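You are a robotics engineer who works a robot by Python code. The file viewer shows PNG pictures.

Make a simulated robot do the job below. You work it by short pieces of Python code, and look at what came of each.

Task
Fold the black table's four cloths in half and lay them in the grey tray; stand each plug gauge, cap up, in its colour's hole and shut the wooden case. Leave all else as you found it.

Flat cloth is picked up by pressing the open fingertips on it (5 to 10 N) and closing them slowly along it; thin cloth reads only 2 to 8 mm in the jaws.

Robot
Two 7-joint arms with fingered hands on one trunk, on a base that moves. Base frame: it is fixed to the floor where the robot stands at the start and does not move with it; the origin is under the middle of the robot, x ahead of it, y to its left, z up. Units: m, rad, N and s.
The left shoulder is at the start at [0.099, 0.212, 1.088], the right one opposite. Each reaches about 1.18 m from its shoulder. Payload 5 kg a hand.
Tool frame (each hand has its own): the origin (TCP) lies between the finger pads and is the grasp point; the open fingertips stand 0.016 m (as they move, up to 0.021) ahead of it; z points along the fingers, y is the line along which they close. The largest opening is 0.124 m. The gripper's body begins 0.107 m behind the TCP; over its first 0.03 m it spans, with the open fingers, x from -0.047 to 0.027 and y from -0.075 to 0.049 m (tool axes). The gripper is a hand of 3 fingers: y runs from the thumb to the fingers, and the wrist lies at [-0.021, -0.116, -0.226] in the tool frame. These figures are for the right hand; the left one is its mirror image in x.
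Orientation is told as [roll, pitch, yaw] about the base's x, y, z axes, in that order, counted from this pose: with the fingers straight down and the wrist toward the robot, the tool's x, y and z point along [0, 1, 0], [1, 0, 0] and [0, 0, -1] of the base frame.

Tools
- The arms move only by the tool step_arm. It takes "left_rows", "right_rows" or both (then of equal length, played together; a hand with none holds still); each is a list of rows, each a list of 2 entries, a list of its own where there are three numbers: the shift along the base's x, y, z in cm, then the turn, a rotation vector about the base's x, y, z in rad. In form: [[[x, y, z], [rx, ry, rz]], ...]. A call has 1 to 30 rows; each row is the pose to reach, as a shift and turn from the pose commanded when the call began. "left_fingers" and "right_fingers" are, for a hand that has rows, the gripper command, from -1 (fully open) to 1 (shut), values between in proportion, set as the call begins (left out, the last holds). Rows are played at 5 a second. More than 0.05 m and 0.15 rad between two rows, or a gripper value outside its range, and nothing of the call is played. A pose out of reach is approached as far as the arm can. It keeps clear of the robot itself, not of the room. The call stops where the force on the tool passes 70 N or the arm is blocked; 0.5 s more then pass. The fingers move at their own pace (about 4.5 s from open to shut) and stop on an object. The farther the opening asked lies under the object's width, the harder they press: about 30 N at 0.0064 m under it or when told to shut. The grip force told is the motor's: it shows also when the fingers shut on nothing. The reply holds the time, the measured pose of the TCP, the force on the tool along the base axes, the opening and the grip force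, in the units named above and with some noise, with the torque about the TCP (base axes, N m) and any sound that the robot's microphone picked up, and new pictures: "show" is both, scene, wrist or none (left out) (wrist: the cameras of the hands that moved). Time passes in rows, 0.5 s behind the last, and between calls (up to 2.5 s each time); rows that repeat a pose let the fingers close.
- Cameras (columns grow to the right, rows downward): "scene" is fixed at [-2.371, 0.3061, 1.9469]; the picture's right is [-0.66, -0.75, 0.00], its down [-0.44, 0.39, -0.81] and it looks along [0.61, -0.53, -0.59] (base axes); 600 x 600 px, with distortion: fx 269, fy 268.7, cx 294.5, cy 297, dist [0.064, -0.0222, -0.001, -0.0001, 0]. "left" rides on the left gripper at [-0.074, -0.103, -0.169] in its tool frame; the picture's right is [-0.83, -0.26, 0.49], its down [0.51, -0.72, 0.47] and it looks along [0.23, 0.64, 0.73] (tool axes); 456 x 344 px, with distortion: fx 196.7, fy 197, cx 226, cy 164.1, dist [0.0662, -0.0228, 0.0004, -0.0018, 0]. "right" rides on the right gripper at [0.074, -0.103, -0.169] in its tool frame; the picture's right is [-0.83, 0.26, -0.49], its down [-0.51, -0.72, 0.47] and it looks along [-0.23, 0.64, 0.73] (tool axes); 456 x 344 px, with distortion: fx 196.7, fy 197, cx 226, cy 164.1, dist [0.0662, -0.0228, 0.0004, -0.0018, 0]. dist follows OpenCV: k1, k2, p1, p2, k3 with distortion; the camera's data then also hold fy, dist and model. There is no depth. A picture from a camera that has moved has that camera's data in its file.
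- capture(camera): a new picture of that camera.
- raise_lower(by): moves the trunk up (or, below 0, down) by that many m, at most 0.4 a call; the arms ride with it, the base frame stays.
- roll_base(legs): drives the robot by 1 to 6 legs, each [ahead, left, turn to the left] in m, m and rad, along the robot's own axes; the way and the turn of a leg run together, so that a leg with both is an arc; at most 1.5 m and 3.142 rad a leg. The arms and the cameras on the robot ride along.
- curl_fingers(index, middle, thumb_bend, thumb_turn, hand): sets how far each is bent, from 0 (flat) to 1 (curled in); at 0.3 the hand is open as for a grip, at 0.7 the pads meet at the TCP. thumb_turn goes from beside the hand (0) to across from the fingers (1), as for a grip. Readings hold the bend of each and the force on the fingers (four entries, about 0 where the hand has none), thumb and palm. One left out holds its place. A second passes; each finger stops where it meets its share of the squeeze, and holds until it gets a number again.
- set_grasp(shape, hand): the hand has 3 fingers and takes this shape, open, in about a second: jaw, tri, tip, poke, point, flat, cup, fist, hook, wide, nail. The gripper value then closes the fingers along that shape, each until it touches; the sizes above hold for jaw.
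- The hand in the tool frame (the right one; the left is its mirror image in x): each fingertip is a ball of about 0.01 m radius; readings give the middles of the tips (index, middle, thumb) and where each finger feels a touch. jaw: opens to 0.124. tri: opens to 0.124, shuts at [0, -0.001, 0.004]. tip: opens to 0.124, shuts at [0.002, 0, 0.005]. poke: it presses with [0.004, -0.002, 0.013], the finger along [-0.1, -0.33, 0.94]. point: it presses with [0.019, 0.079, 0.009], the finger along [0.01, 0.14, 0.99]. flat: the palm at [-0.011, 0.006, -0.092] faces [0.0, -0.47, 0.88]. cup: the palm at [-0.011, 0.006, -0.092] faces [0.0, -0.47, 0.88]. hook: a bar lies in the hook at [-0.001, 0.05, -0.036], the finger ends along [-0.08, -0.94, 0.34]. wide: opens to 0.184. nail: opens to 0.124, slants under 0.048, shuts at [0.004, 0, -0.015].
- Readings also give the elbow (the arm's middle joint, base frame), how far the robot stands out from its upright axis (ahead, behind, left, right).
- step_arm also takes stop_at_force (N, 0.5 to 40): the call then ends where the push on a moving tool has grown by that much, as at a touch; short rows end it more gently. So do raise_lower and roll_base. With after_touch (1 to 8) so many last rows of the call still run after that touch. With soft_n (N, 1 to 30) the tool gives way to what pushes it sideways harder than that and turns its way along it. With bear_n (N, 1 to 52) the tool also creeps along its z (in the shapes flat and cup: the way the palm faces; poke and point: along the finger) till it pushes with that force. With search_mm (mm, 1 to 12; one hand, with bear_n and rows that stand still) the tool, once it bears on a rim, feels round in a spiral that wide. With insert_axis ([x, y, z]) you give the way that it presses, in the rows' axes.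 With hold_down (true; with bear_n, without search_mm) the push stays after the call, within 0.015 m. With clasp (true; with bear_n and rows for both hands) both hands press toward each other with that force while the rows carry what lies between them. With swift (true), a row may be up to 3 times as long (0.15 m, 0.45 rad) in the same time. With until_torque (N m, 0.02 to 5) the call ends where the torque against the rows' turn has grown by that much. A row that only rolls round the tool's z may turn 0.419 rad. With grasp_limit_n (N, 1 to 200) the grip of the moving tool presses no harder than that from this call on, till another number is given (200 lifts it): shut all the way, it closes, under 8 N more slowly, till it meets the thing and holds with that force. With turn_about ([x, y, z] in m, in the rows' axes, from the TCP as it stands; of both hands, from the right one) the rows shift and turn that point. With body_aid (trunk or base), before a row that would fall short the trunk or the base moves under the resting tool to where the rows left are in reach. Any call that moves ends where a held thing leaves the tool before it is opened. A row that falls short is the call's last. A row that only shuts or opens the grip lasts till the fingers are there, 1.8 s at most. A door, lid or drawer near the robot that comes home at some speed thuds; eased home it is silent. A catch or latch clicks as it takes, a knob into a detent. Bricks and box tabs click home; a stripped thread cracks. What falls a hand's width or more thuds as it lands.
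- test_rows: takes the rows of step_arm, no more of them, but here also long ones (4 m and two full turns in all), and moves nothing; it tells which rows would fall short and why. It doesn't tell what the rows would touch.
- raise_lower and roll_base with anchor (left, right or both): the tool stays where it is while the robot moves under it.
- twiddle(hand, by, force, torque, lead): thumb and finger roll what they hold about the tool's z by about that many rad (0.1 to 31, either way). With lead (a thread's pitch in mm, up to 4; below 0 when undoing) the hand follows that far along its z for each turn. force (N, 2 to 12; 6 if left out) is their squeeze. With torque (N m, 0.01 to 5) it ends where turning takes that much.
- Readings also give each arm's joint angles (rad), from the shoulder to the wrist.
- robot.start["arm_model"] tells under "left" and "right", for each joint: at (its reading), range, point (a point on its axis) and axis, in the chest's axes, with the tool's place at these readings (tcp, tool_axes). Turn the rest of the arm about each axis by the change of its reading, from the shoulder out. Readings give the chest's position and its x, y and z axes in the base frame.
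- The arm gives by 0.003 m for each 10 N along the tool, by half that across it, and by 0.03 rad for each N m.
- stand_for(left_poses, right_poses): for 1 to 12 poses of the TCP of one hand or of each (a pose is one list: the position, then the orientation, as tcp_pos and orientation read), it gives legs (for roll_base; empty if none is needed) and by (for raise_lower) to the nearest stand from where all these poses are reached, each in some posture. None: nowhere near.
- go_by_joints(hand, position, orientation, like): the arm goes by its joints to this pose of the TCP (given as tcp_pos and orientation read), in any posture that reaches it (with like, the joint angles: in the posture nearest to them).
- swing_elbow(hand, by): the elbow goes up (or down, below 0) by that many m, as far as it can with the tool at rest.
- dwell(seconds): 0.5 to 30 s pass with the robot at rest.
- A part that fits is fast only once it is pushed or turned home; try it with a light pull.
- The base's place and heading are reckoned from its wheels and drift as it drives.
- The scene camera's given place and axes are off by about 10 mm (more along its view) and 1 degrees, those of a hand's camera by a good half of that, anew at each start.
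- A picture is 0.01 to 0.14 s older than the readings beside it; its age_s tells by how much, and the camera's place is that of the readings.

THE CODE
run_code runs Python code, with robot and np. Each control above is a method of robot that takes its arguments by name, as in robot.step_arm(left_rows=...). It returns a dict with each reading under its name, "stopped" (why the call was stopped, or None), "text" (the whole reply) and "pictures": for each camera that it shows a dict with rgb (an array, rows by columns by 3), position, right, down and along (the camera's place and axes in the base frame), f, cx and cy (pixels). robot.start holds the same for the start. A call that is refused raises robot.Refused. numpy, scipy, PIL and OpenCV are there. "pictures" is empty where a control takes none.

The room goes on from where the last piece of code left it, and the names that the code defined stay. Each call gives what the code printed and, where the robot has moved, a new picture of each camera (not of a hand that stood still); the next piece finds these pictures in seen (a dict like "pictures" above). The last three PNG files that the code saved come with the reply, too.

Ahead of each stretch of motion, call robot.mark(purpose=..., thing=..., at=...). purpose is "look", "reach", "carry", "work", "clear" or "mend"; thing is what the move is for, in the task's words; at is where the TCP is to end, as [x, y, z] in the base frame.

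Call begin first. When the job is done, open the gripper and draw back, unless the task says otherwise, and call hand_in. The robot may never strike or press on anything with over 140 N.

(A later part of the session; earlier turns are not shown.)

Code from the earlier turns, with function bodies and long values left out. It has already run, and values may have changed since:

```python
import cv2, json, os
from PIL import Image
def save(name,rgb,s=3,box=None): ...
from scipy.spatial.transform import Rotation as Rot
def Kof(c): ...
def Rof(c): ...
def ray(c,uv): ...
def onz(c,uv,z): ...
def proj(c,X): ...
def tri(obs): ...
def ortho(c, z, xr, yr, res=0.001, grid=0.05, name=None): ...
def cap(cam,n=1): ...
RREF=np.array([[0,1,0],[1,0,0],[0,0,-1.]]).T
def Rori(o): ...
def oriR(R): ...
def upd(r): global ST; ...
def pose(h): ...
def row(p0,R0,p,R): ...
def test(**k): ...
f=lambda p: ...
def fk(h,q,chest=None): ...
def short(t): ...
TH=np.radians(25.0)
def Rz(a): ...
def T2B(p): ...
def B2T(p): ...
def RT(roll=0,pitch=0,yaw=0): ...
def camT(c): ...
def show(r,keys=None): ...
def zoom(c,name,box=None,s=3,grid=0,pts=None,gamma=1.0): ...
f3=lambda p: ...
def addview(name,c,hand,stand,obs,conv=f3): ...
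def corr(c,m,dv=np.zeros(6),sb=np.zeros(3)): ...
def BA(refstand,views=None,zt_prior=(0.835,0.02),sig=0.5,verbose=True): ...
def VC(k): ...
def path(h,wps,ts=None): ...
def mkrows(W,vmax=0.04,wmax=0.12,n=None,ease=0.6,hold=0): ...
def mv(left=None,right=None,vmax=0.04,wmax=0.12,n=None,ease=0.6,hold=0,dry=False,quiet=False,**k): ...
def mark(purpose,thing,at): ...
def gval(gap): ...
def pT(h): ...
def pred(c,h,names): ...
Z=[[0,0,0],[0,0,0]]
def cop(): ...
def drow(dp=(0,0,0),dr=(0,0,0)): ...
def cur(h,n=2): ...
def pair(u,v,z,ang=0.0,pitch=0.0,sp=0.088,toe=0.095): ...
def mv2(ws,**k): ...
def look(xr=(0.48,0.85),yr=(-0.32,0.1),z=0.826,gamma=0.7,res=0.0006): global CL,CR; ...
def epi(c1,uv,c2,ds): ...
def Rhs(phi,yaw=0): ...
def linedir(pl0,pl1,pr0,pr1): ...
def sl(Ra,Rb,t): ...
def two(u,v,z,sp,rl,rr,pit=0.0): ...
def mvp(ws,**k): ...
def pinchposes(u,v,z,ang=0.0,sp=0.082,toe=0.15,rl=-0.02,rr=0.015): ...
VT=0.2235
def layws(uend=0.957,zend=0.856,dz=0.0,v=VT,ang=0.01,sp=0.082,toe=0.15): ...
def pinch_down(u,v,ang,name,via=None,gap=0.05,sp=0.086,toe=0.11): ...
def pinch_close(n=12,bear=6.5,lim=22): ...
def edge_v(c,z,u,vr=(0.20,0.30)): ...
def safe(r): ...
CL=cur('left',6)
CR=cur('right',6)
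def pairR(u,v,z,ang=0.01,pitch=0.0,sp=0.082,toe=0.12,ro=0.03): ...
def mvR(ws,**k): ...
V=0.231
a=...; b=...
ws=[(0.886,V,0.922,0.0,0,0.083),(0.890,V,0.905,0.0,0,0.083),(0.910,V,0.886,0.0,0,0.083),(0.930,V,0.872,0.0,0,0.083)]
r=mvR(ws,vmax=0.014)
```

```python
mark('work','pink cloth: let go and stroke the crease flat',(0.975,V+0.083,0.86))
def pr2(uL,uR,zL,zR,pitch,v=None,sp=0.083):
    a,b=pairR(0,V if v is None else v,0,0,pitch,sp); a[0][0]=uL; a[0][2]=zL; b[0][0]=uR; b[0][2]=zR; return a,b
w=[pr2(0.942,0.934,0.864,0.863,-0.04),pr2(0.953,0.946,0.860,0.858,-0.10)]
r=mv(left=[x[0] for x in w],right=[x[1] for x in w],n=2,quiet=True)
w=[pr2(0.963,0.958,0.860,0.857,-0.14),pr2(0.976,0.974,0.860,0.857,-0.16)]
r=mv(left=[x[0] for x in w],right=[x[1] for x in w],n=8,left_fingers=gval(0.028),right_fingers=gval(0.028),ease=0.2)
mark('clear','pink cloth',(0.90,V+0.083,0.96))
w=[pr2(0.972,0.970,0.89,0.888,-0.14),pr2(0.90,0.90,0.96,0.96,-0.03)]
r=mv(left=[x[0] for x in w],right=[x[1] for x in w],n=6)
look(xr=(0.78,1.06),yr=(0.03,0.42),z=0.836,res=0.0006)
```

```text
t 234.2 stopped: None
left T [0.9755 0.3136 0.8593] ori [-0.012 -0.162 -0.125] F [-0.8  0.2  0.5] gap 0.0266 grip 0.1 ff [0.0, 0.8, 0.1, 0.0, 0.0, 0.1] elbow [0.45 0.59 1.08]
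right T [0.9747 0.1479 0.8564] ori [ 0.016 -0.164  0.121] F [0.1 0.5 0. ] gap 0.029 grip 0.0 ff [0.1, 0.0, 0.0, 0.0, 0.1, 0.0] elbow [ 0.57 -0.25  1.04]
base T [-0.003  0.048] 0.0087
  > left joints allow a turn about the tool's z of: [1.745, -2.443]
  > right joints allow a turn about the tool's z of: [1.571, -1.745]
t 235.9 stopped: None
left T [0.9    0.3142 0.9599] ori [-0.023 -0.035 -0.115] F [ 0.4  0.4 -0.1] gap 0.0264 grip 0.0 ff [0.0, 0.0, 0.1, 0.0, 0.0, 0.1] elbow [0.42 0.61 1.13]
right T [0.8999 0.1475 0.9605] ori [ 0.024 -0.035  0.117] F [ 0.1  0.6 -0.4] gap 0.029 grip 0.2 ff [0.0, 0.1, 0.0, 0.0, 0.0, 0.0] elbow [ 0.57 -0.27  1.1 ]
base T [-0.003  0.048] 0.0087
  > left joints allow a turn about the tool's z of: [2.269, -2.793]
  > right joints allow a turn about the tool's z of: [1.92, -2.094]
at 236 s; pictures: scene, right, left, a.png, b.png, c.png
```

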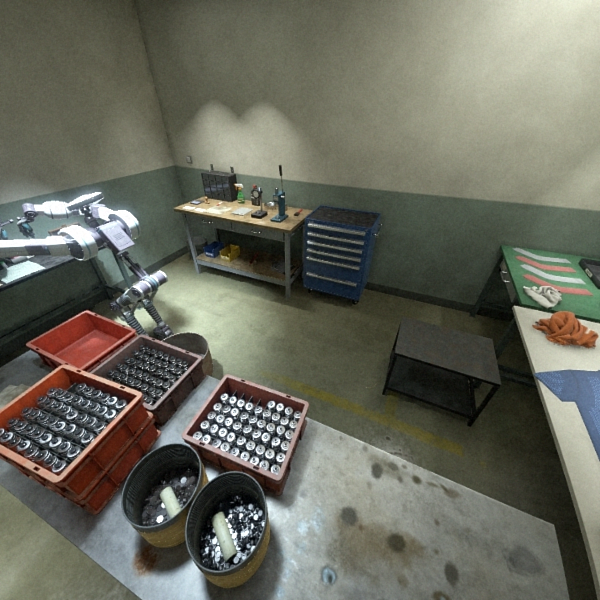

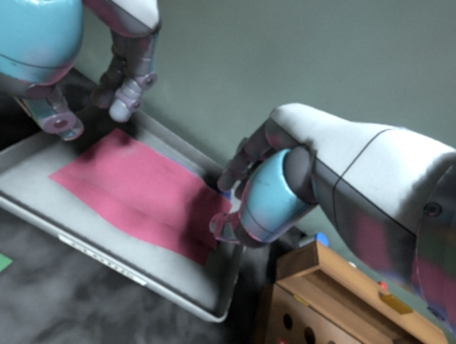

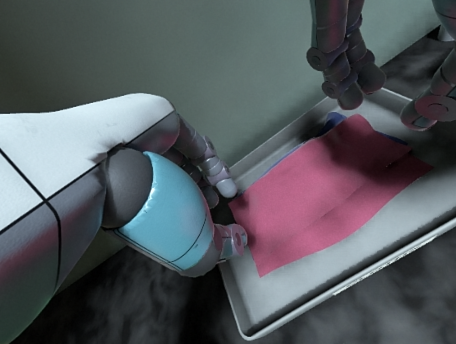

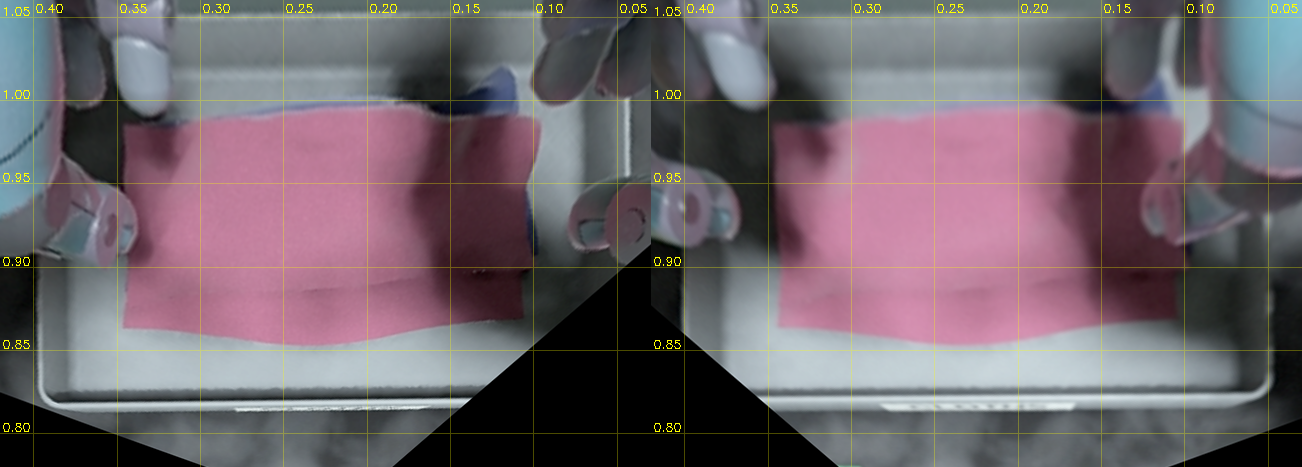

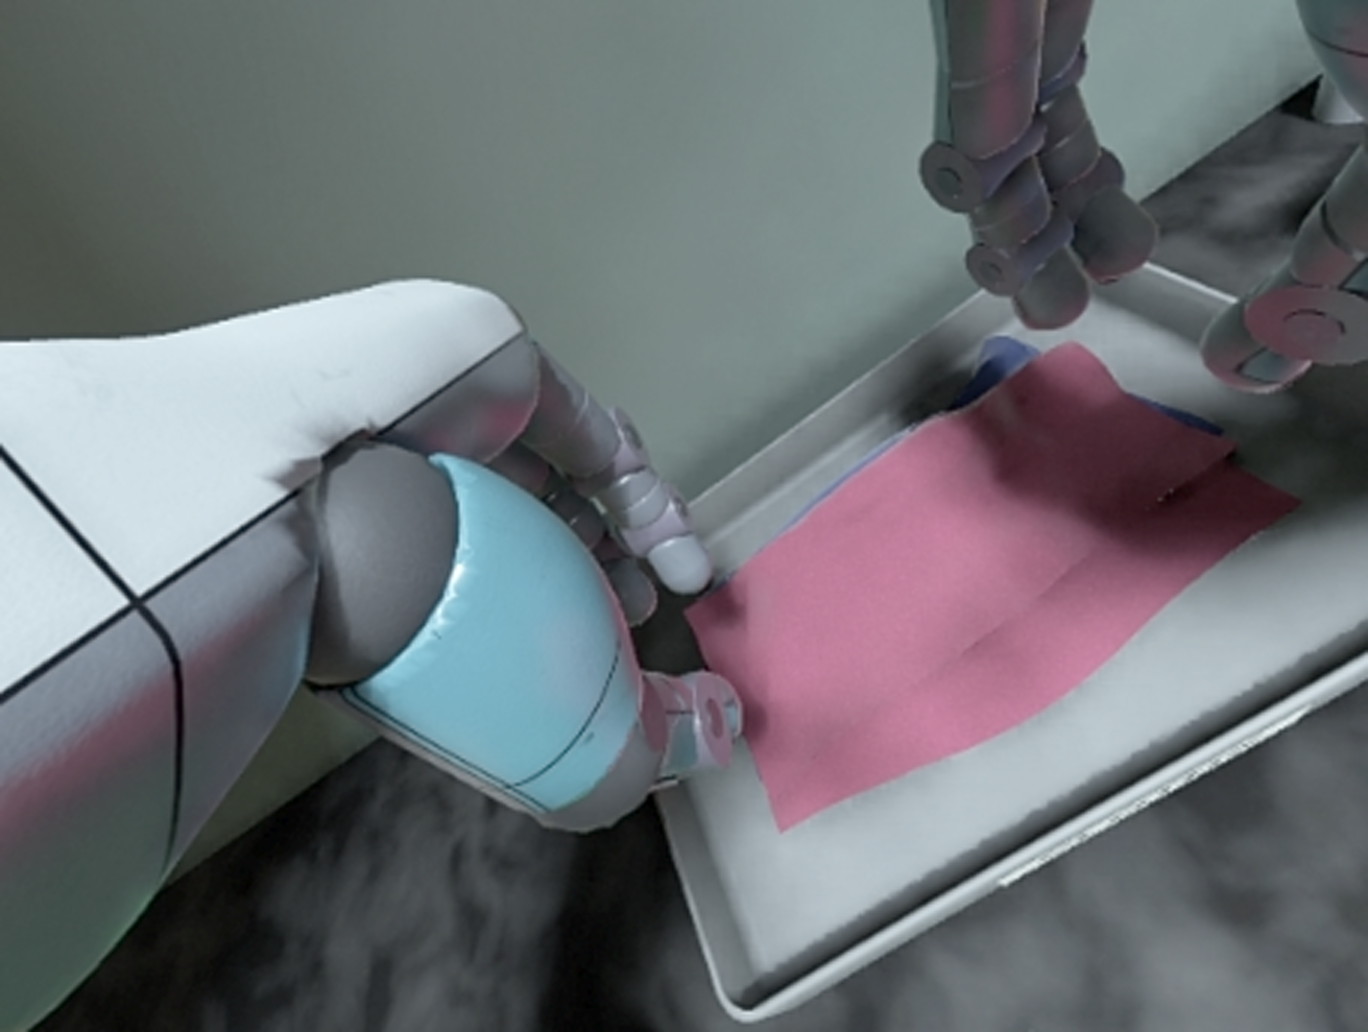

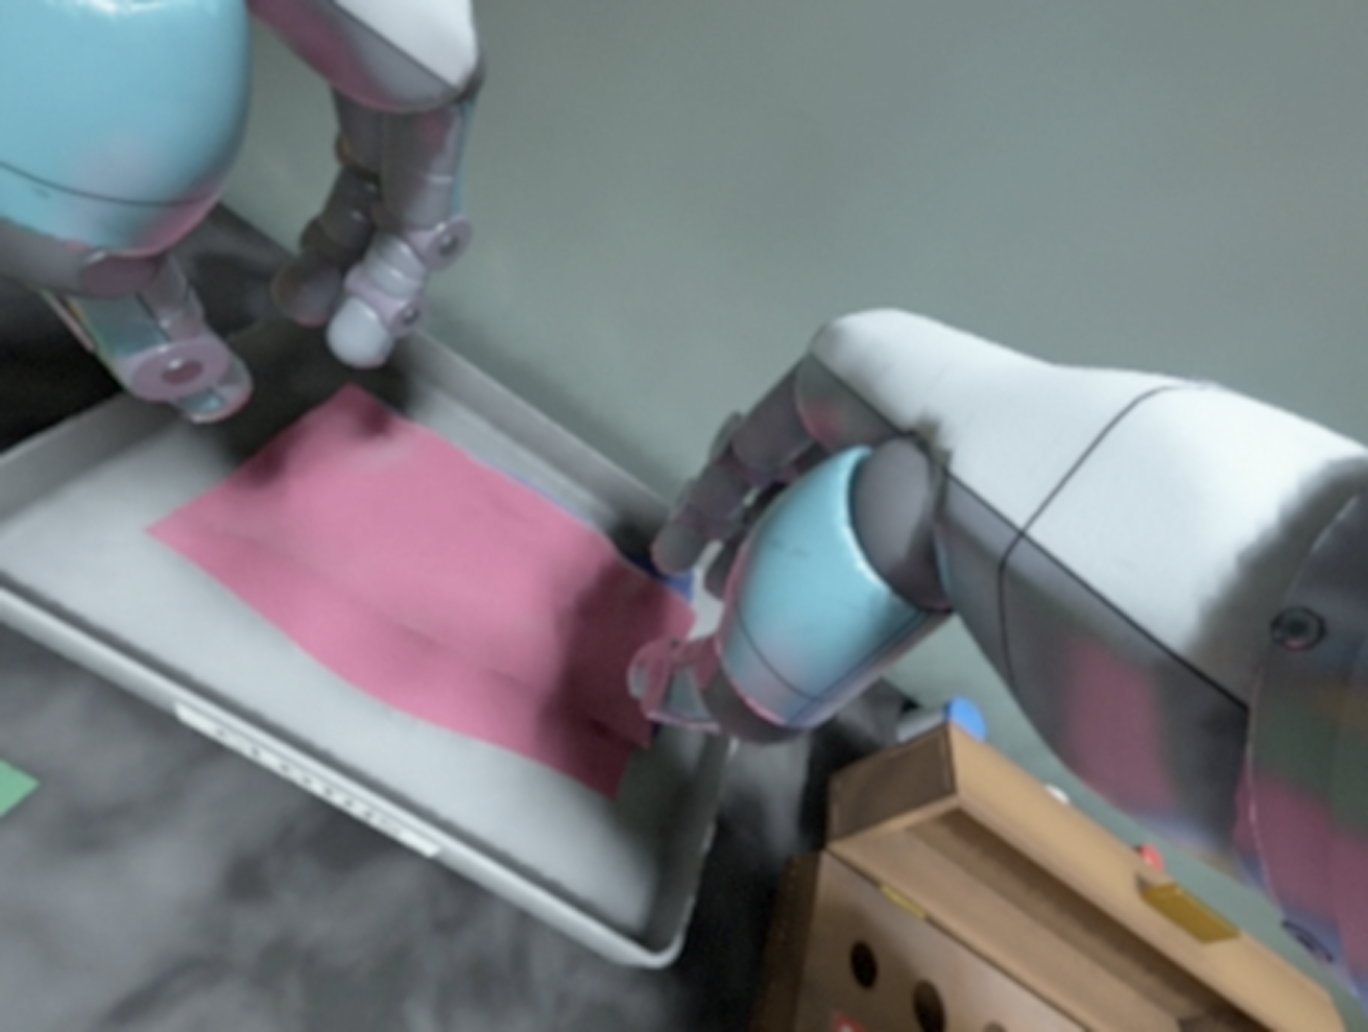

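```python
CG3=CR
mark('work','pink cloth: even up the hems',(0.915,V+0.083,0.852))
w=[pr2(0.925,0.932,0.90,0.90,-0.14),pr2(0.935,0.945,0.8575,0.8555,-0.2)]
r=mv(left=[x[0] for x in w],right=[x[1] for x in w],n=6,quiet=True)
r=robot.step_arm(left_rows=[Z]*4,right_rows=[Z]*4,bear_n=1.6); show(r)
look(xr=(0.78,1.06),yr=(0.03,0.42),z=0.835,res=0.0006)
```

```text
t 238.7 stopped: None
left T [0.9349 0.3139 0.8552] ori [-0.009 -0.197 -0.124] F [-0.1  0.6  0.2] gap 0.0264 grip 0.0 ff [0.0, 0.1, 0.1, 0.0, 0.0, 0.0] elbow [0.42 0.61 1.08]
right T [0.9453 0.1482 0.8527] ori [ 0.005 -0.201  0.13 ] F [0.8 0.2 0. ] gap 0.029 grip 0.0 ff [0.0, 0.1, 0.1, 0.1, 0.0, 0.0] elbow [ 0.56 -0.27  1.04]
base T [-0.003  0.048] 0.0087
  > left joints allow a turn about the tool's z of: [3.142, -2.618]
  > right joints allow a turn about the tool's z of: [1.92, -2.094]
at 239 s; pictures: scene, right, left, a.png, b.png, c.png
```

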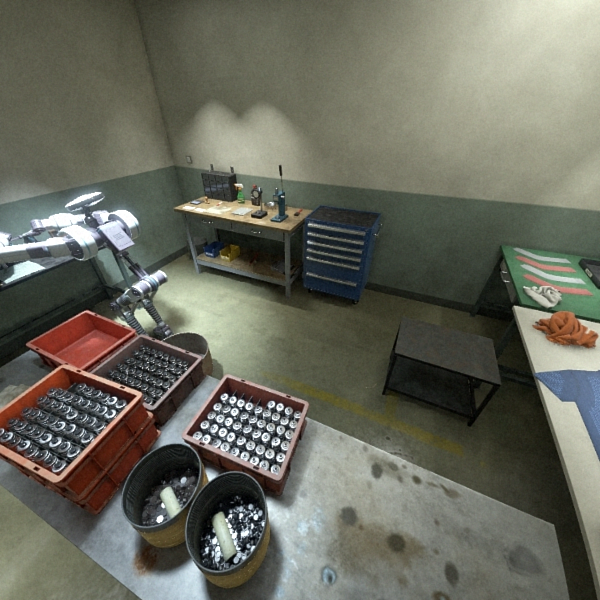

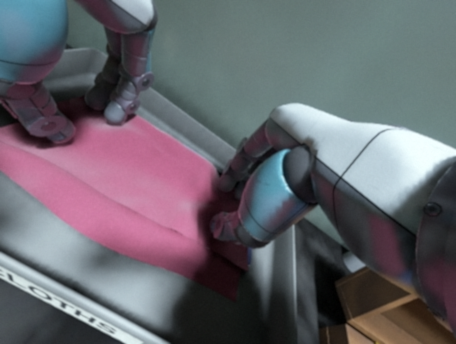

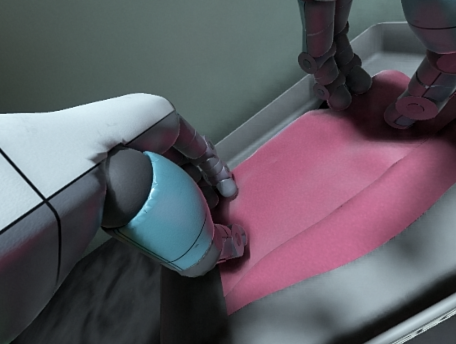

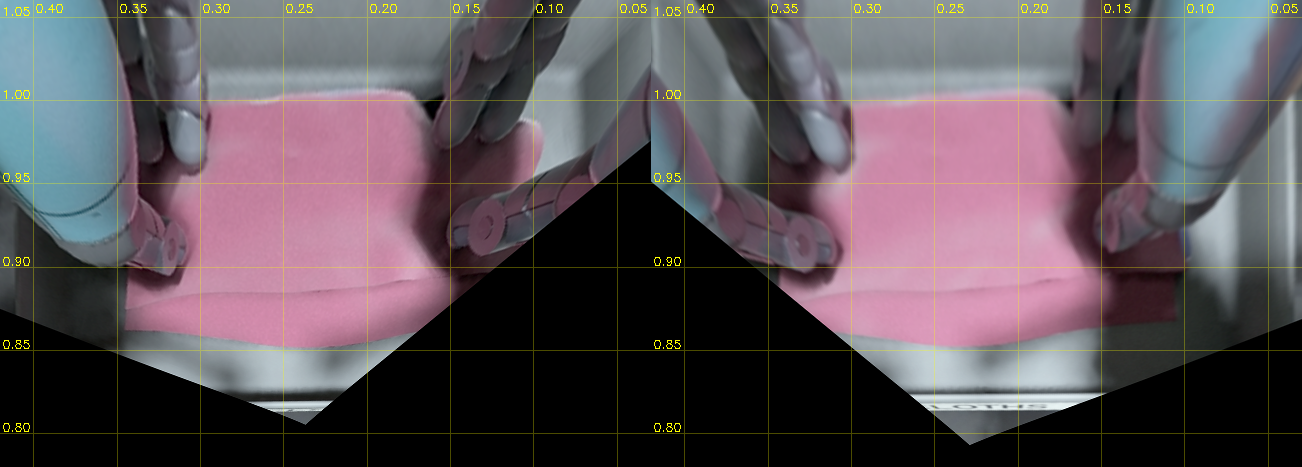

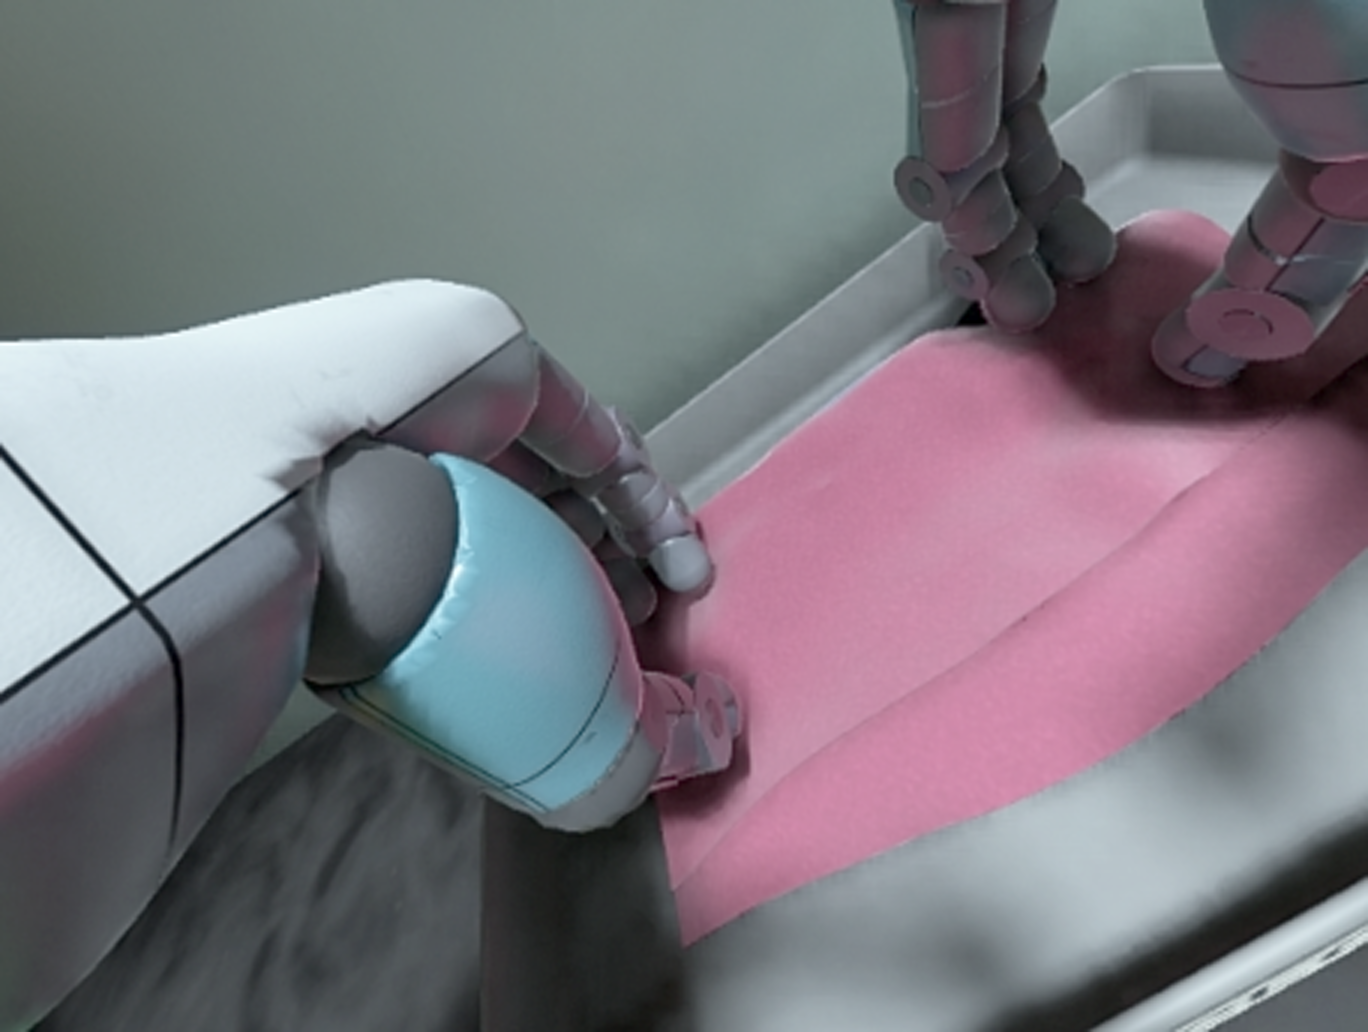

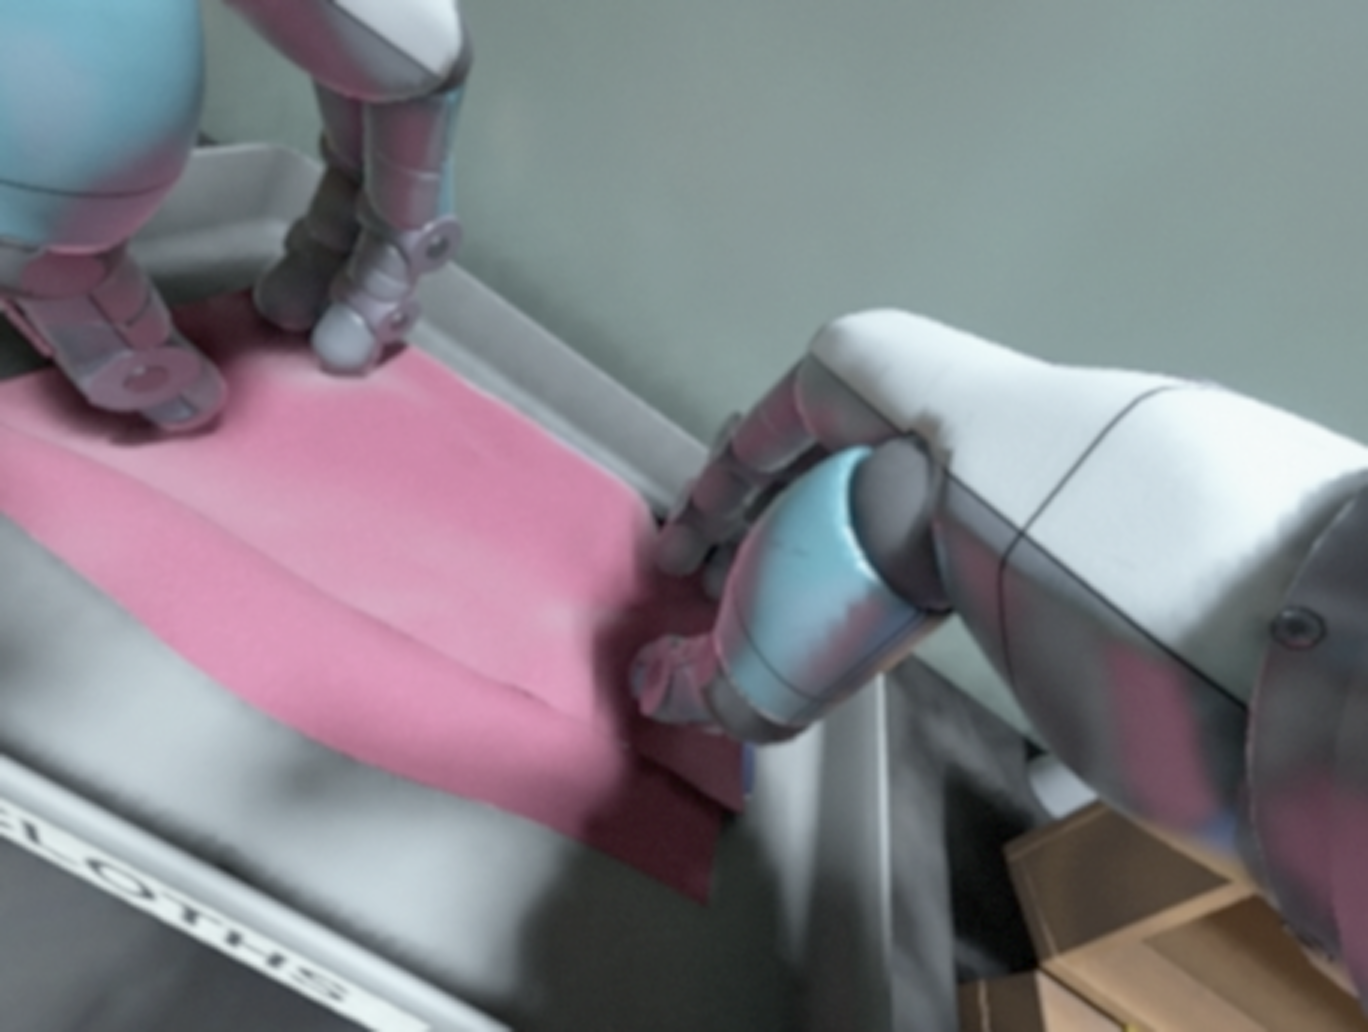

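```python
r=robot.step_arm(left_rows=[Z]*4,right_rows=[Z]*4,bear_n=1.8); show(r)
r=robot.step_arm(left_rows=[drow((-0.0025*i,0,0)) for i in range(1,5)],right_rows=[drow((-0.0035*i,0,0)) for i in range(1,5)],bear_n=1.5); show(r)
look(xr=(0.78,1.06),yr=(0.03,0.42),z=0.835,res=0.0006)
```

```text
t 240.0 stopped: None
left T [0.9361 0.3135 0.8525] ori [-0.009 -0.197 -0.124] F [-0.2  0.2  0.3] gap 0.0264 grip 0.1 ff [0.1, 0.0, 0.0, 0.0, 0.0, 0.1] elbow [0.42 0.61 1.08]
right T [0.9461 0.1485 0.8493] ori [ 0.005 -0.201  0.13 ] F [0.5 0.3 0.3] gap 0.029 grip 0.0 ff [0.0, 0.0, 0.1, 0.0, 0.0, 0.0] elbow [ 0.56 -0.27  1.03]
base T [-0.003  0.048] 0.0087
  > left joints allow a turn about the tool's z of: [3.142, -2.618]
  > right joints allow a turn about the tool's z of: [1.92, -2.094]
t 241.2 stopped: None
left T [0.9258 0.3137 0.8513] ori [-0.009 -0.197 -0.124] F [ 0.5 -0.1  1.6] gap 0.0278 grip 0.1 ff [0.0, 0.0, 0.1, 0.1, 0.0, 0.0] elbow [0.42 0.62 1.08]
right T [0.932  0.1484 0.8485] ori [ 0.007 -0.203  0.13 ] F [0.9 0.2 1.9] gap 0.0291 grip 0.1 ff [0.0, 0.0, 0.0, 0.1, 0.0, 0.0] elbow [ 0.56 -0.28  1.03]
base T [-0.003  0.048] 0.0087
  > left joints allow a turn about the tool's z of: [3.142, -2.618]
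  > right joints allow a turn about the tool's z of: [2.094, -2.269]
at 241 s; pictures: scene, right, left, a.png, b.png, c.png
```

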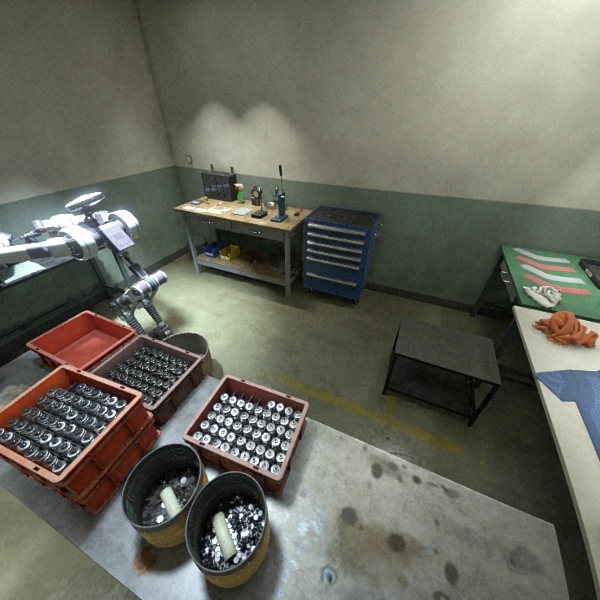

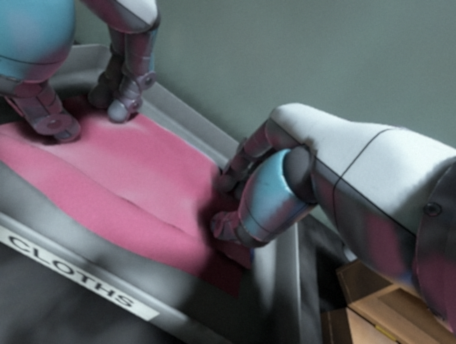

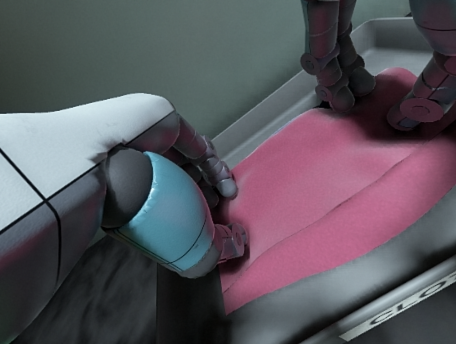

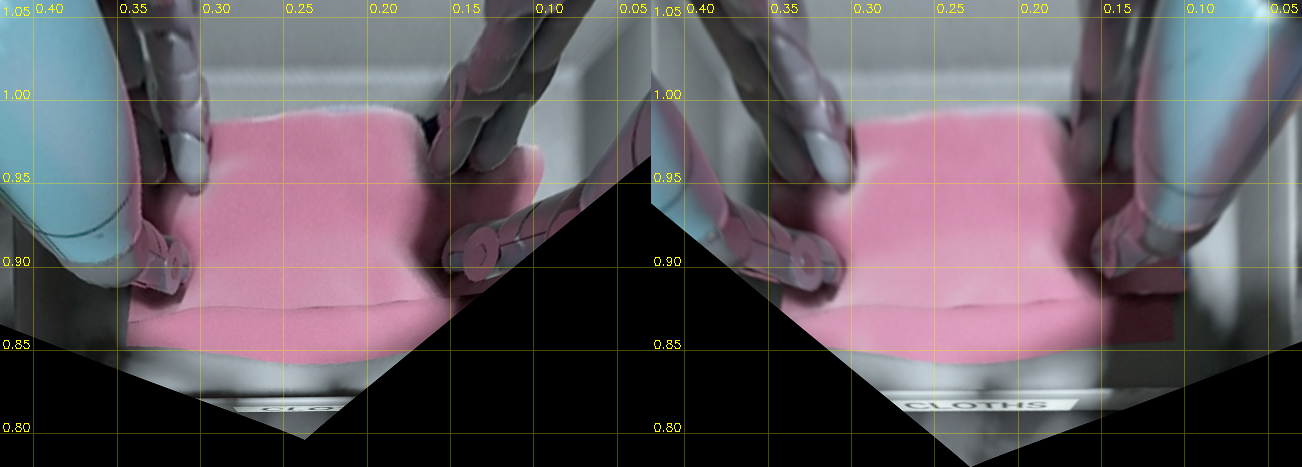

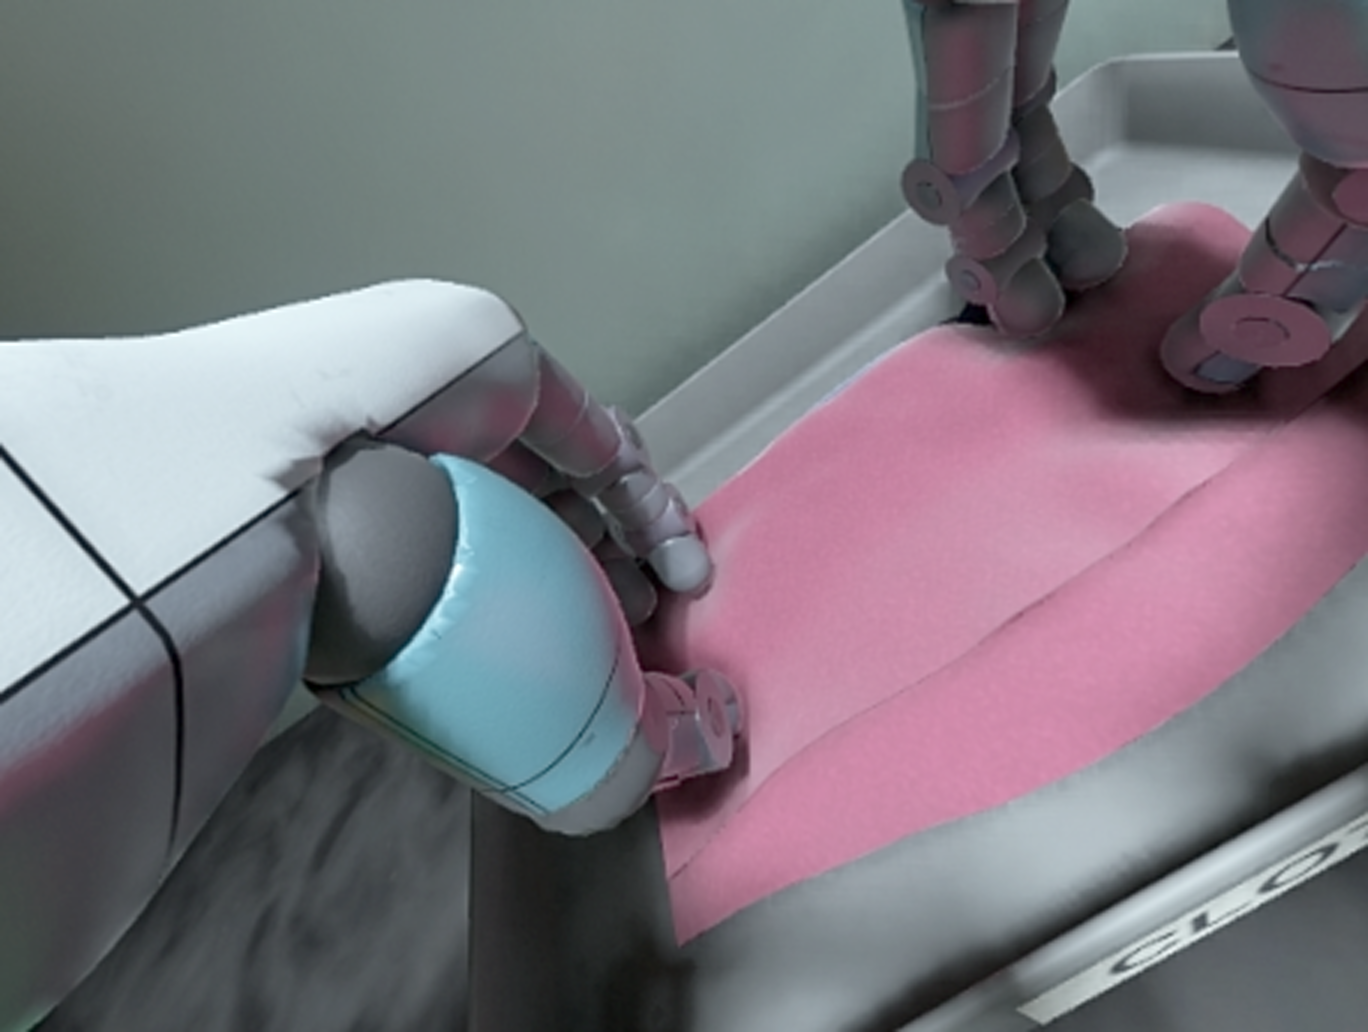

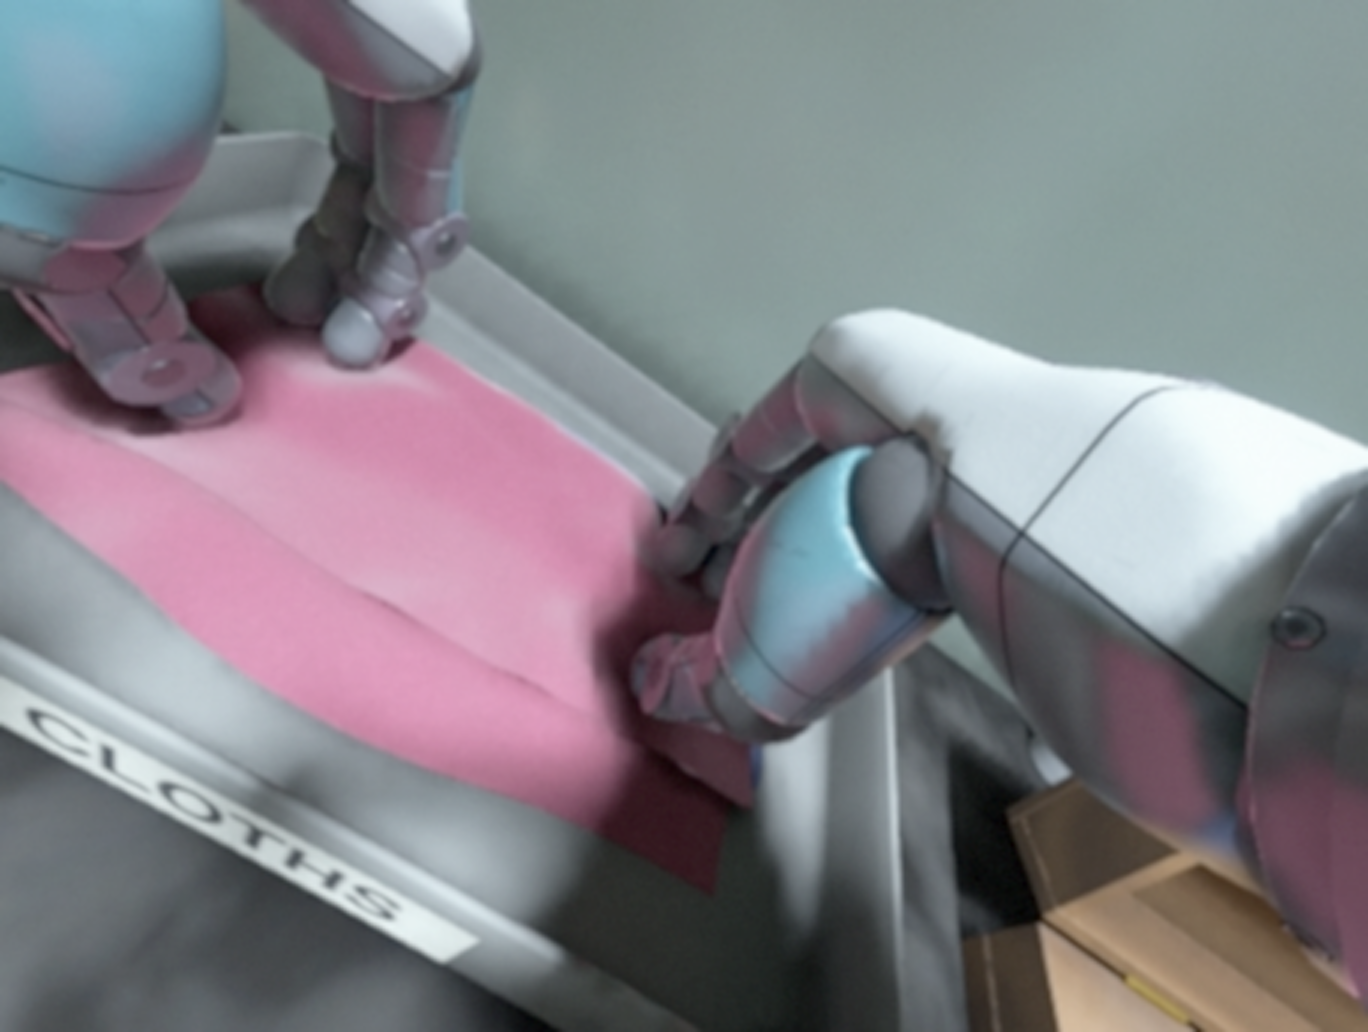

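```python
mark('clear','pink cloth',(0.70,V+0.086,0.955))
a=pr2(0.922,0.928,0.885,0.883,-0.17); b=pr2(0.84,0.84,0.945,0.945,-0.08); c=pinchposes(0.69,0.232,0.955,-0.05,0.086,0.11,0,0)
r=mv(left=[a[0],b[0],c[0]],right=[a[1],b[1],c[1]],vmax=0.04,left_fingers=gval(0.056),right_fingers=gval(0.056))
print([l for l in r['text'].split('\n') if 'stands out' in l])
cs=cap('scene',4); cT=camT(cs)
im=zoom(cs,None,box=(0,180,300,420),s=4,gamma=0.7)
for dv,col in((0.048,(0,255,0)),(0.53,(255,0,0))):
    pts=np.array([[u,v+dv,0] for u,v in[(-0.35,-0.3),(0.3,-0.3),(0.3,0.3),(-0.35,0.3),(-0.35,-0.3)]])
    pp=np.vstack([np.linspace(pts[i],pts[i+1],10) for i in range(4)])
    q=((proj(cT,pp)-[0,180]+.5)*4).astype(np.int32); cv2.polylines(im,[q.reshape(-1,1,2)],False,col,2)
look(xr=(0.5,1.06),yr=(0.0,0.7),z=0.83,res=0.001)
Image.fromarray(im).save('a.png')
```

```text
t 243.9 stopped: None
left T [0.6947 0.3177 0.9539] ori [ 0.002 -0.005 -0.158] F [0.4 0.4 0. ] gap 0.0544 grip 0.0 ff [0.0, 0.0, 0.1, 0.0, 0.0, 0.0] elbow [0.3  0.69 1.13]
right T [0.6857 0.1461 0.9541] ori [0.003 0.    0.053] F [ 0.   0.3 -0.5] gap 0.055 grip 0.0 ff [0.0, 0.0, 0.0, 0.0, 0.0, 0.1] elbow [ 0.55 -0.32  1.09]
base T [-0.003  0.048] 0.0087
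  > left joints allow a turn about the tool's z of: [3.665, -2.443]
  > right joints allow a turn about the tool's z of: [2.269, -4.189]
['stands out: [0.78, 0.3, 0.72, 0.45]']
at 244 s; pictures: scene, right, left, b.png, c.png, a.png
```

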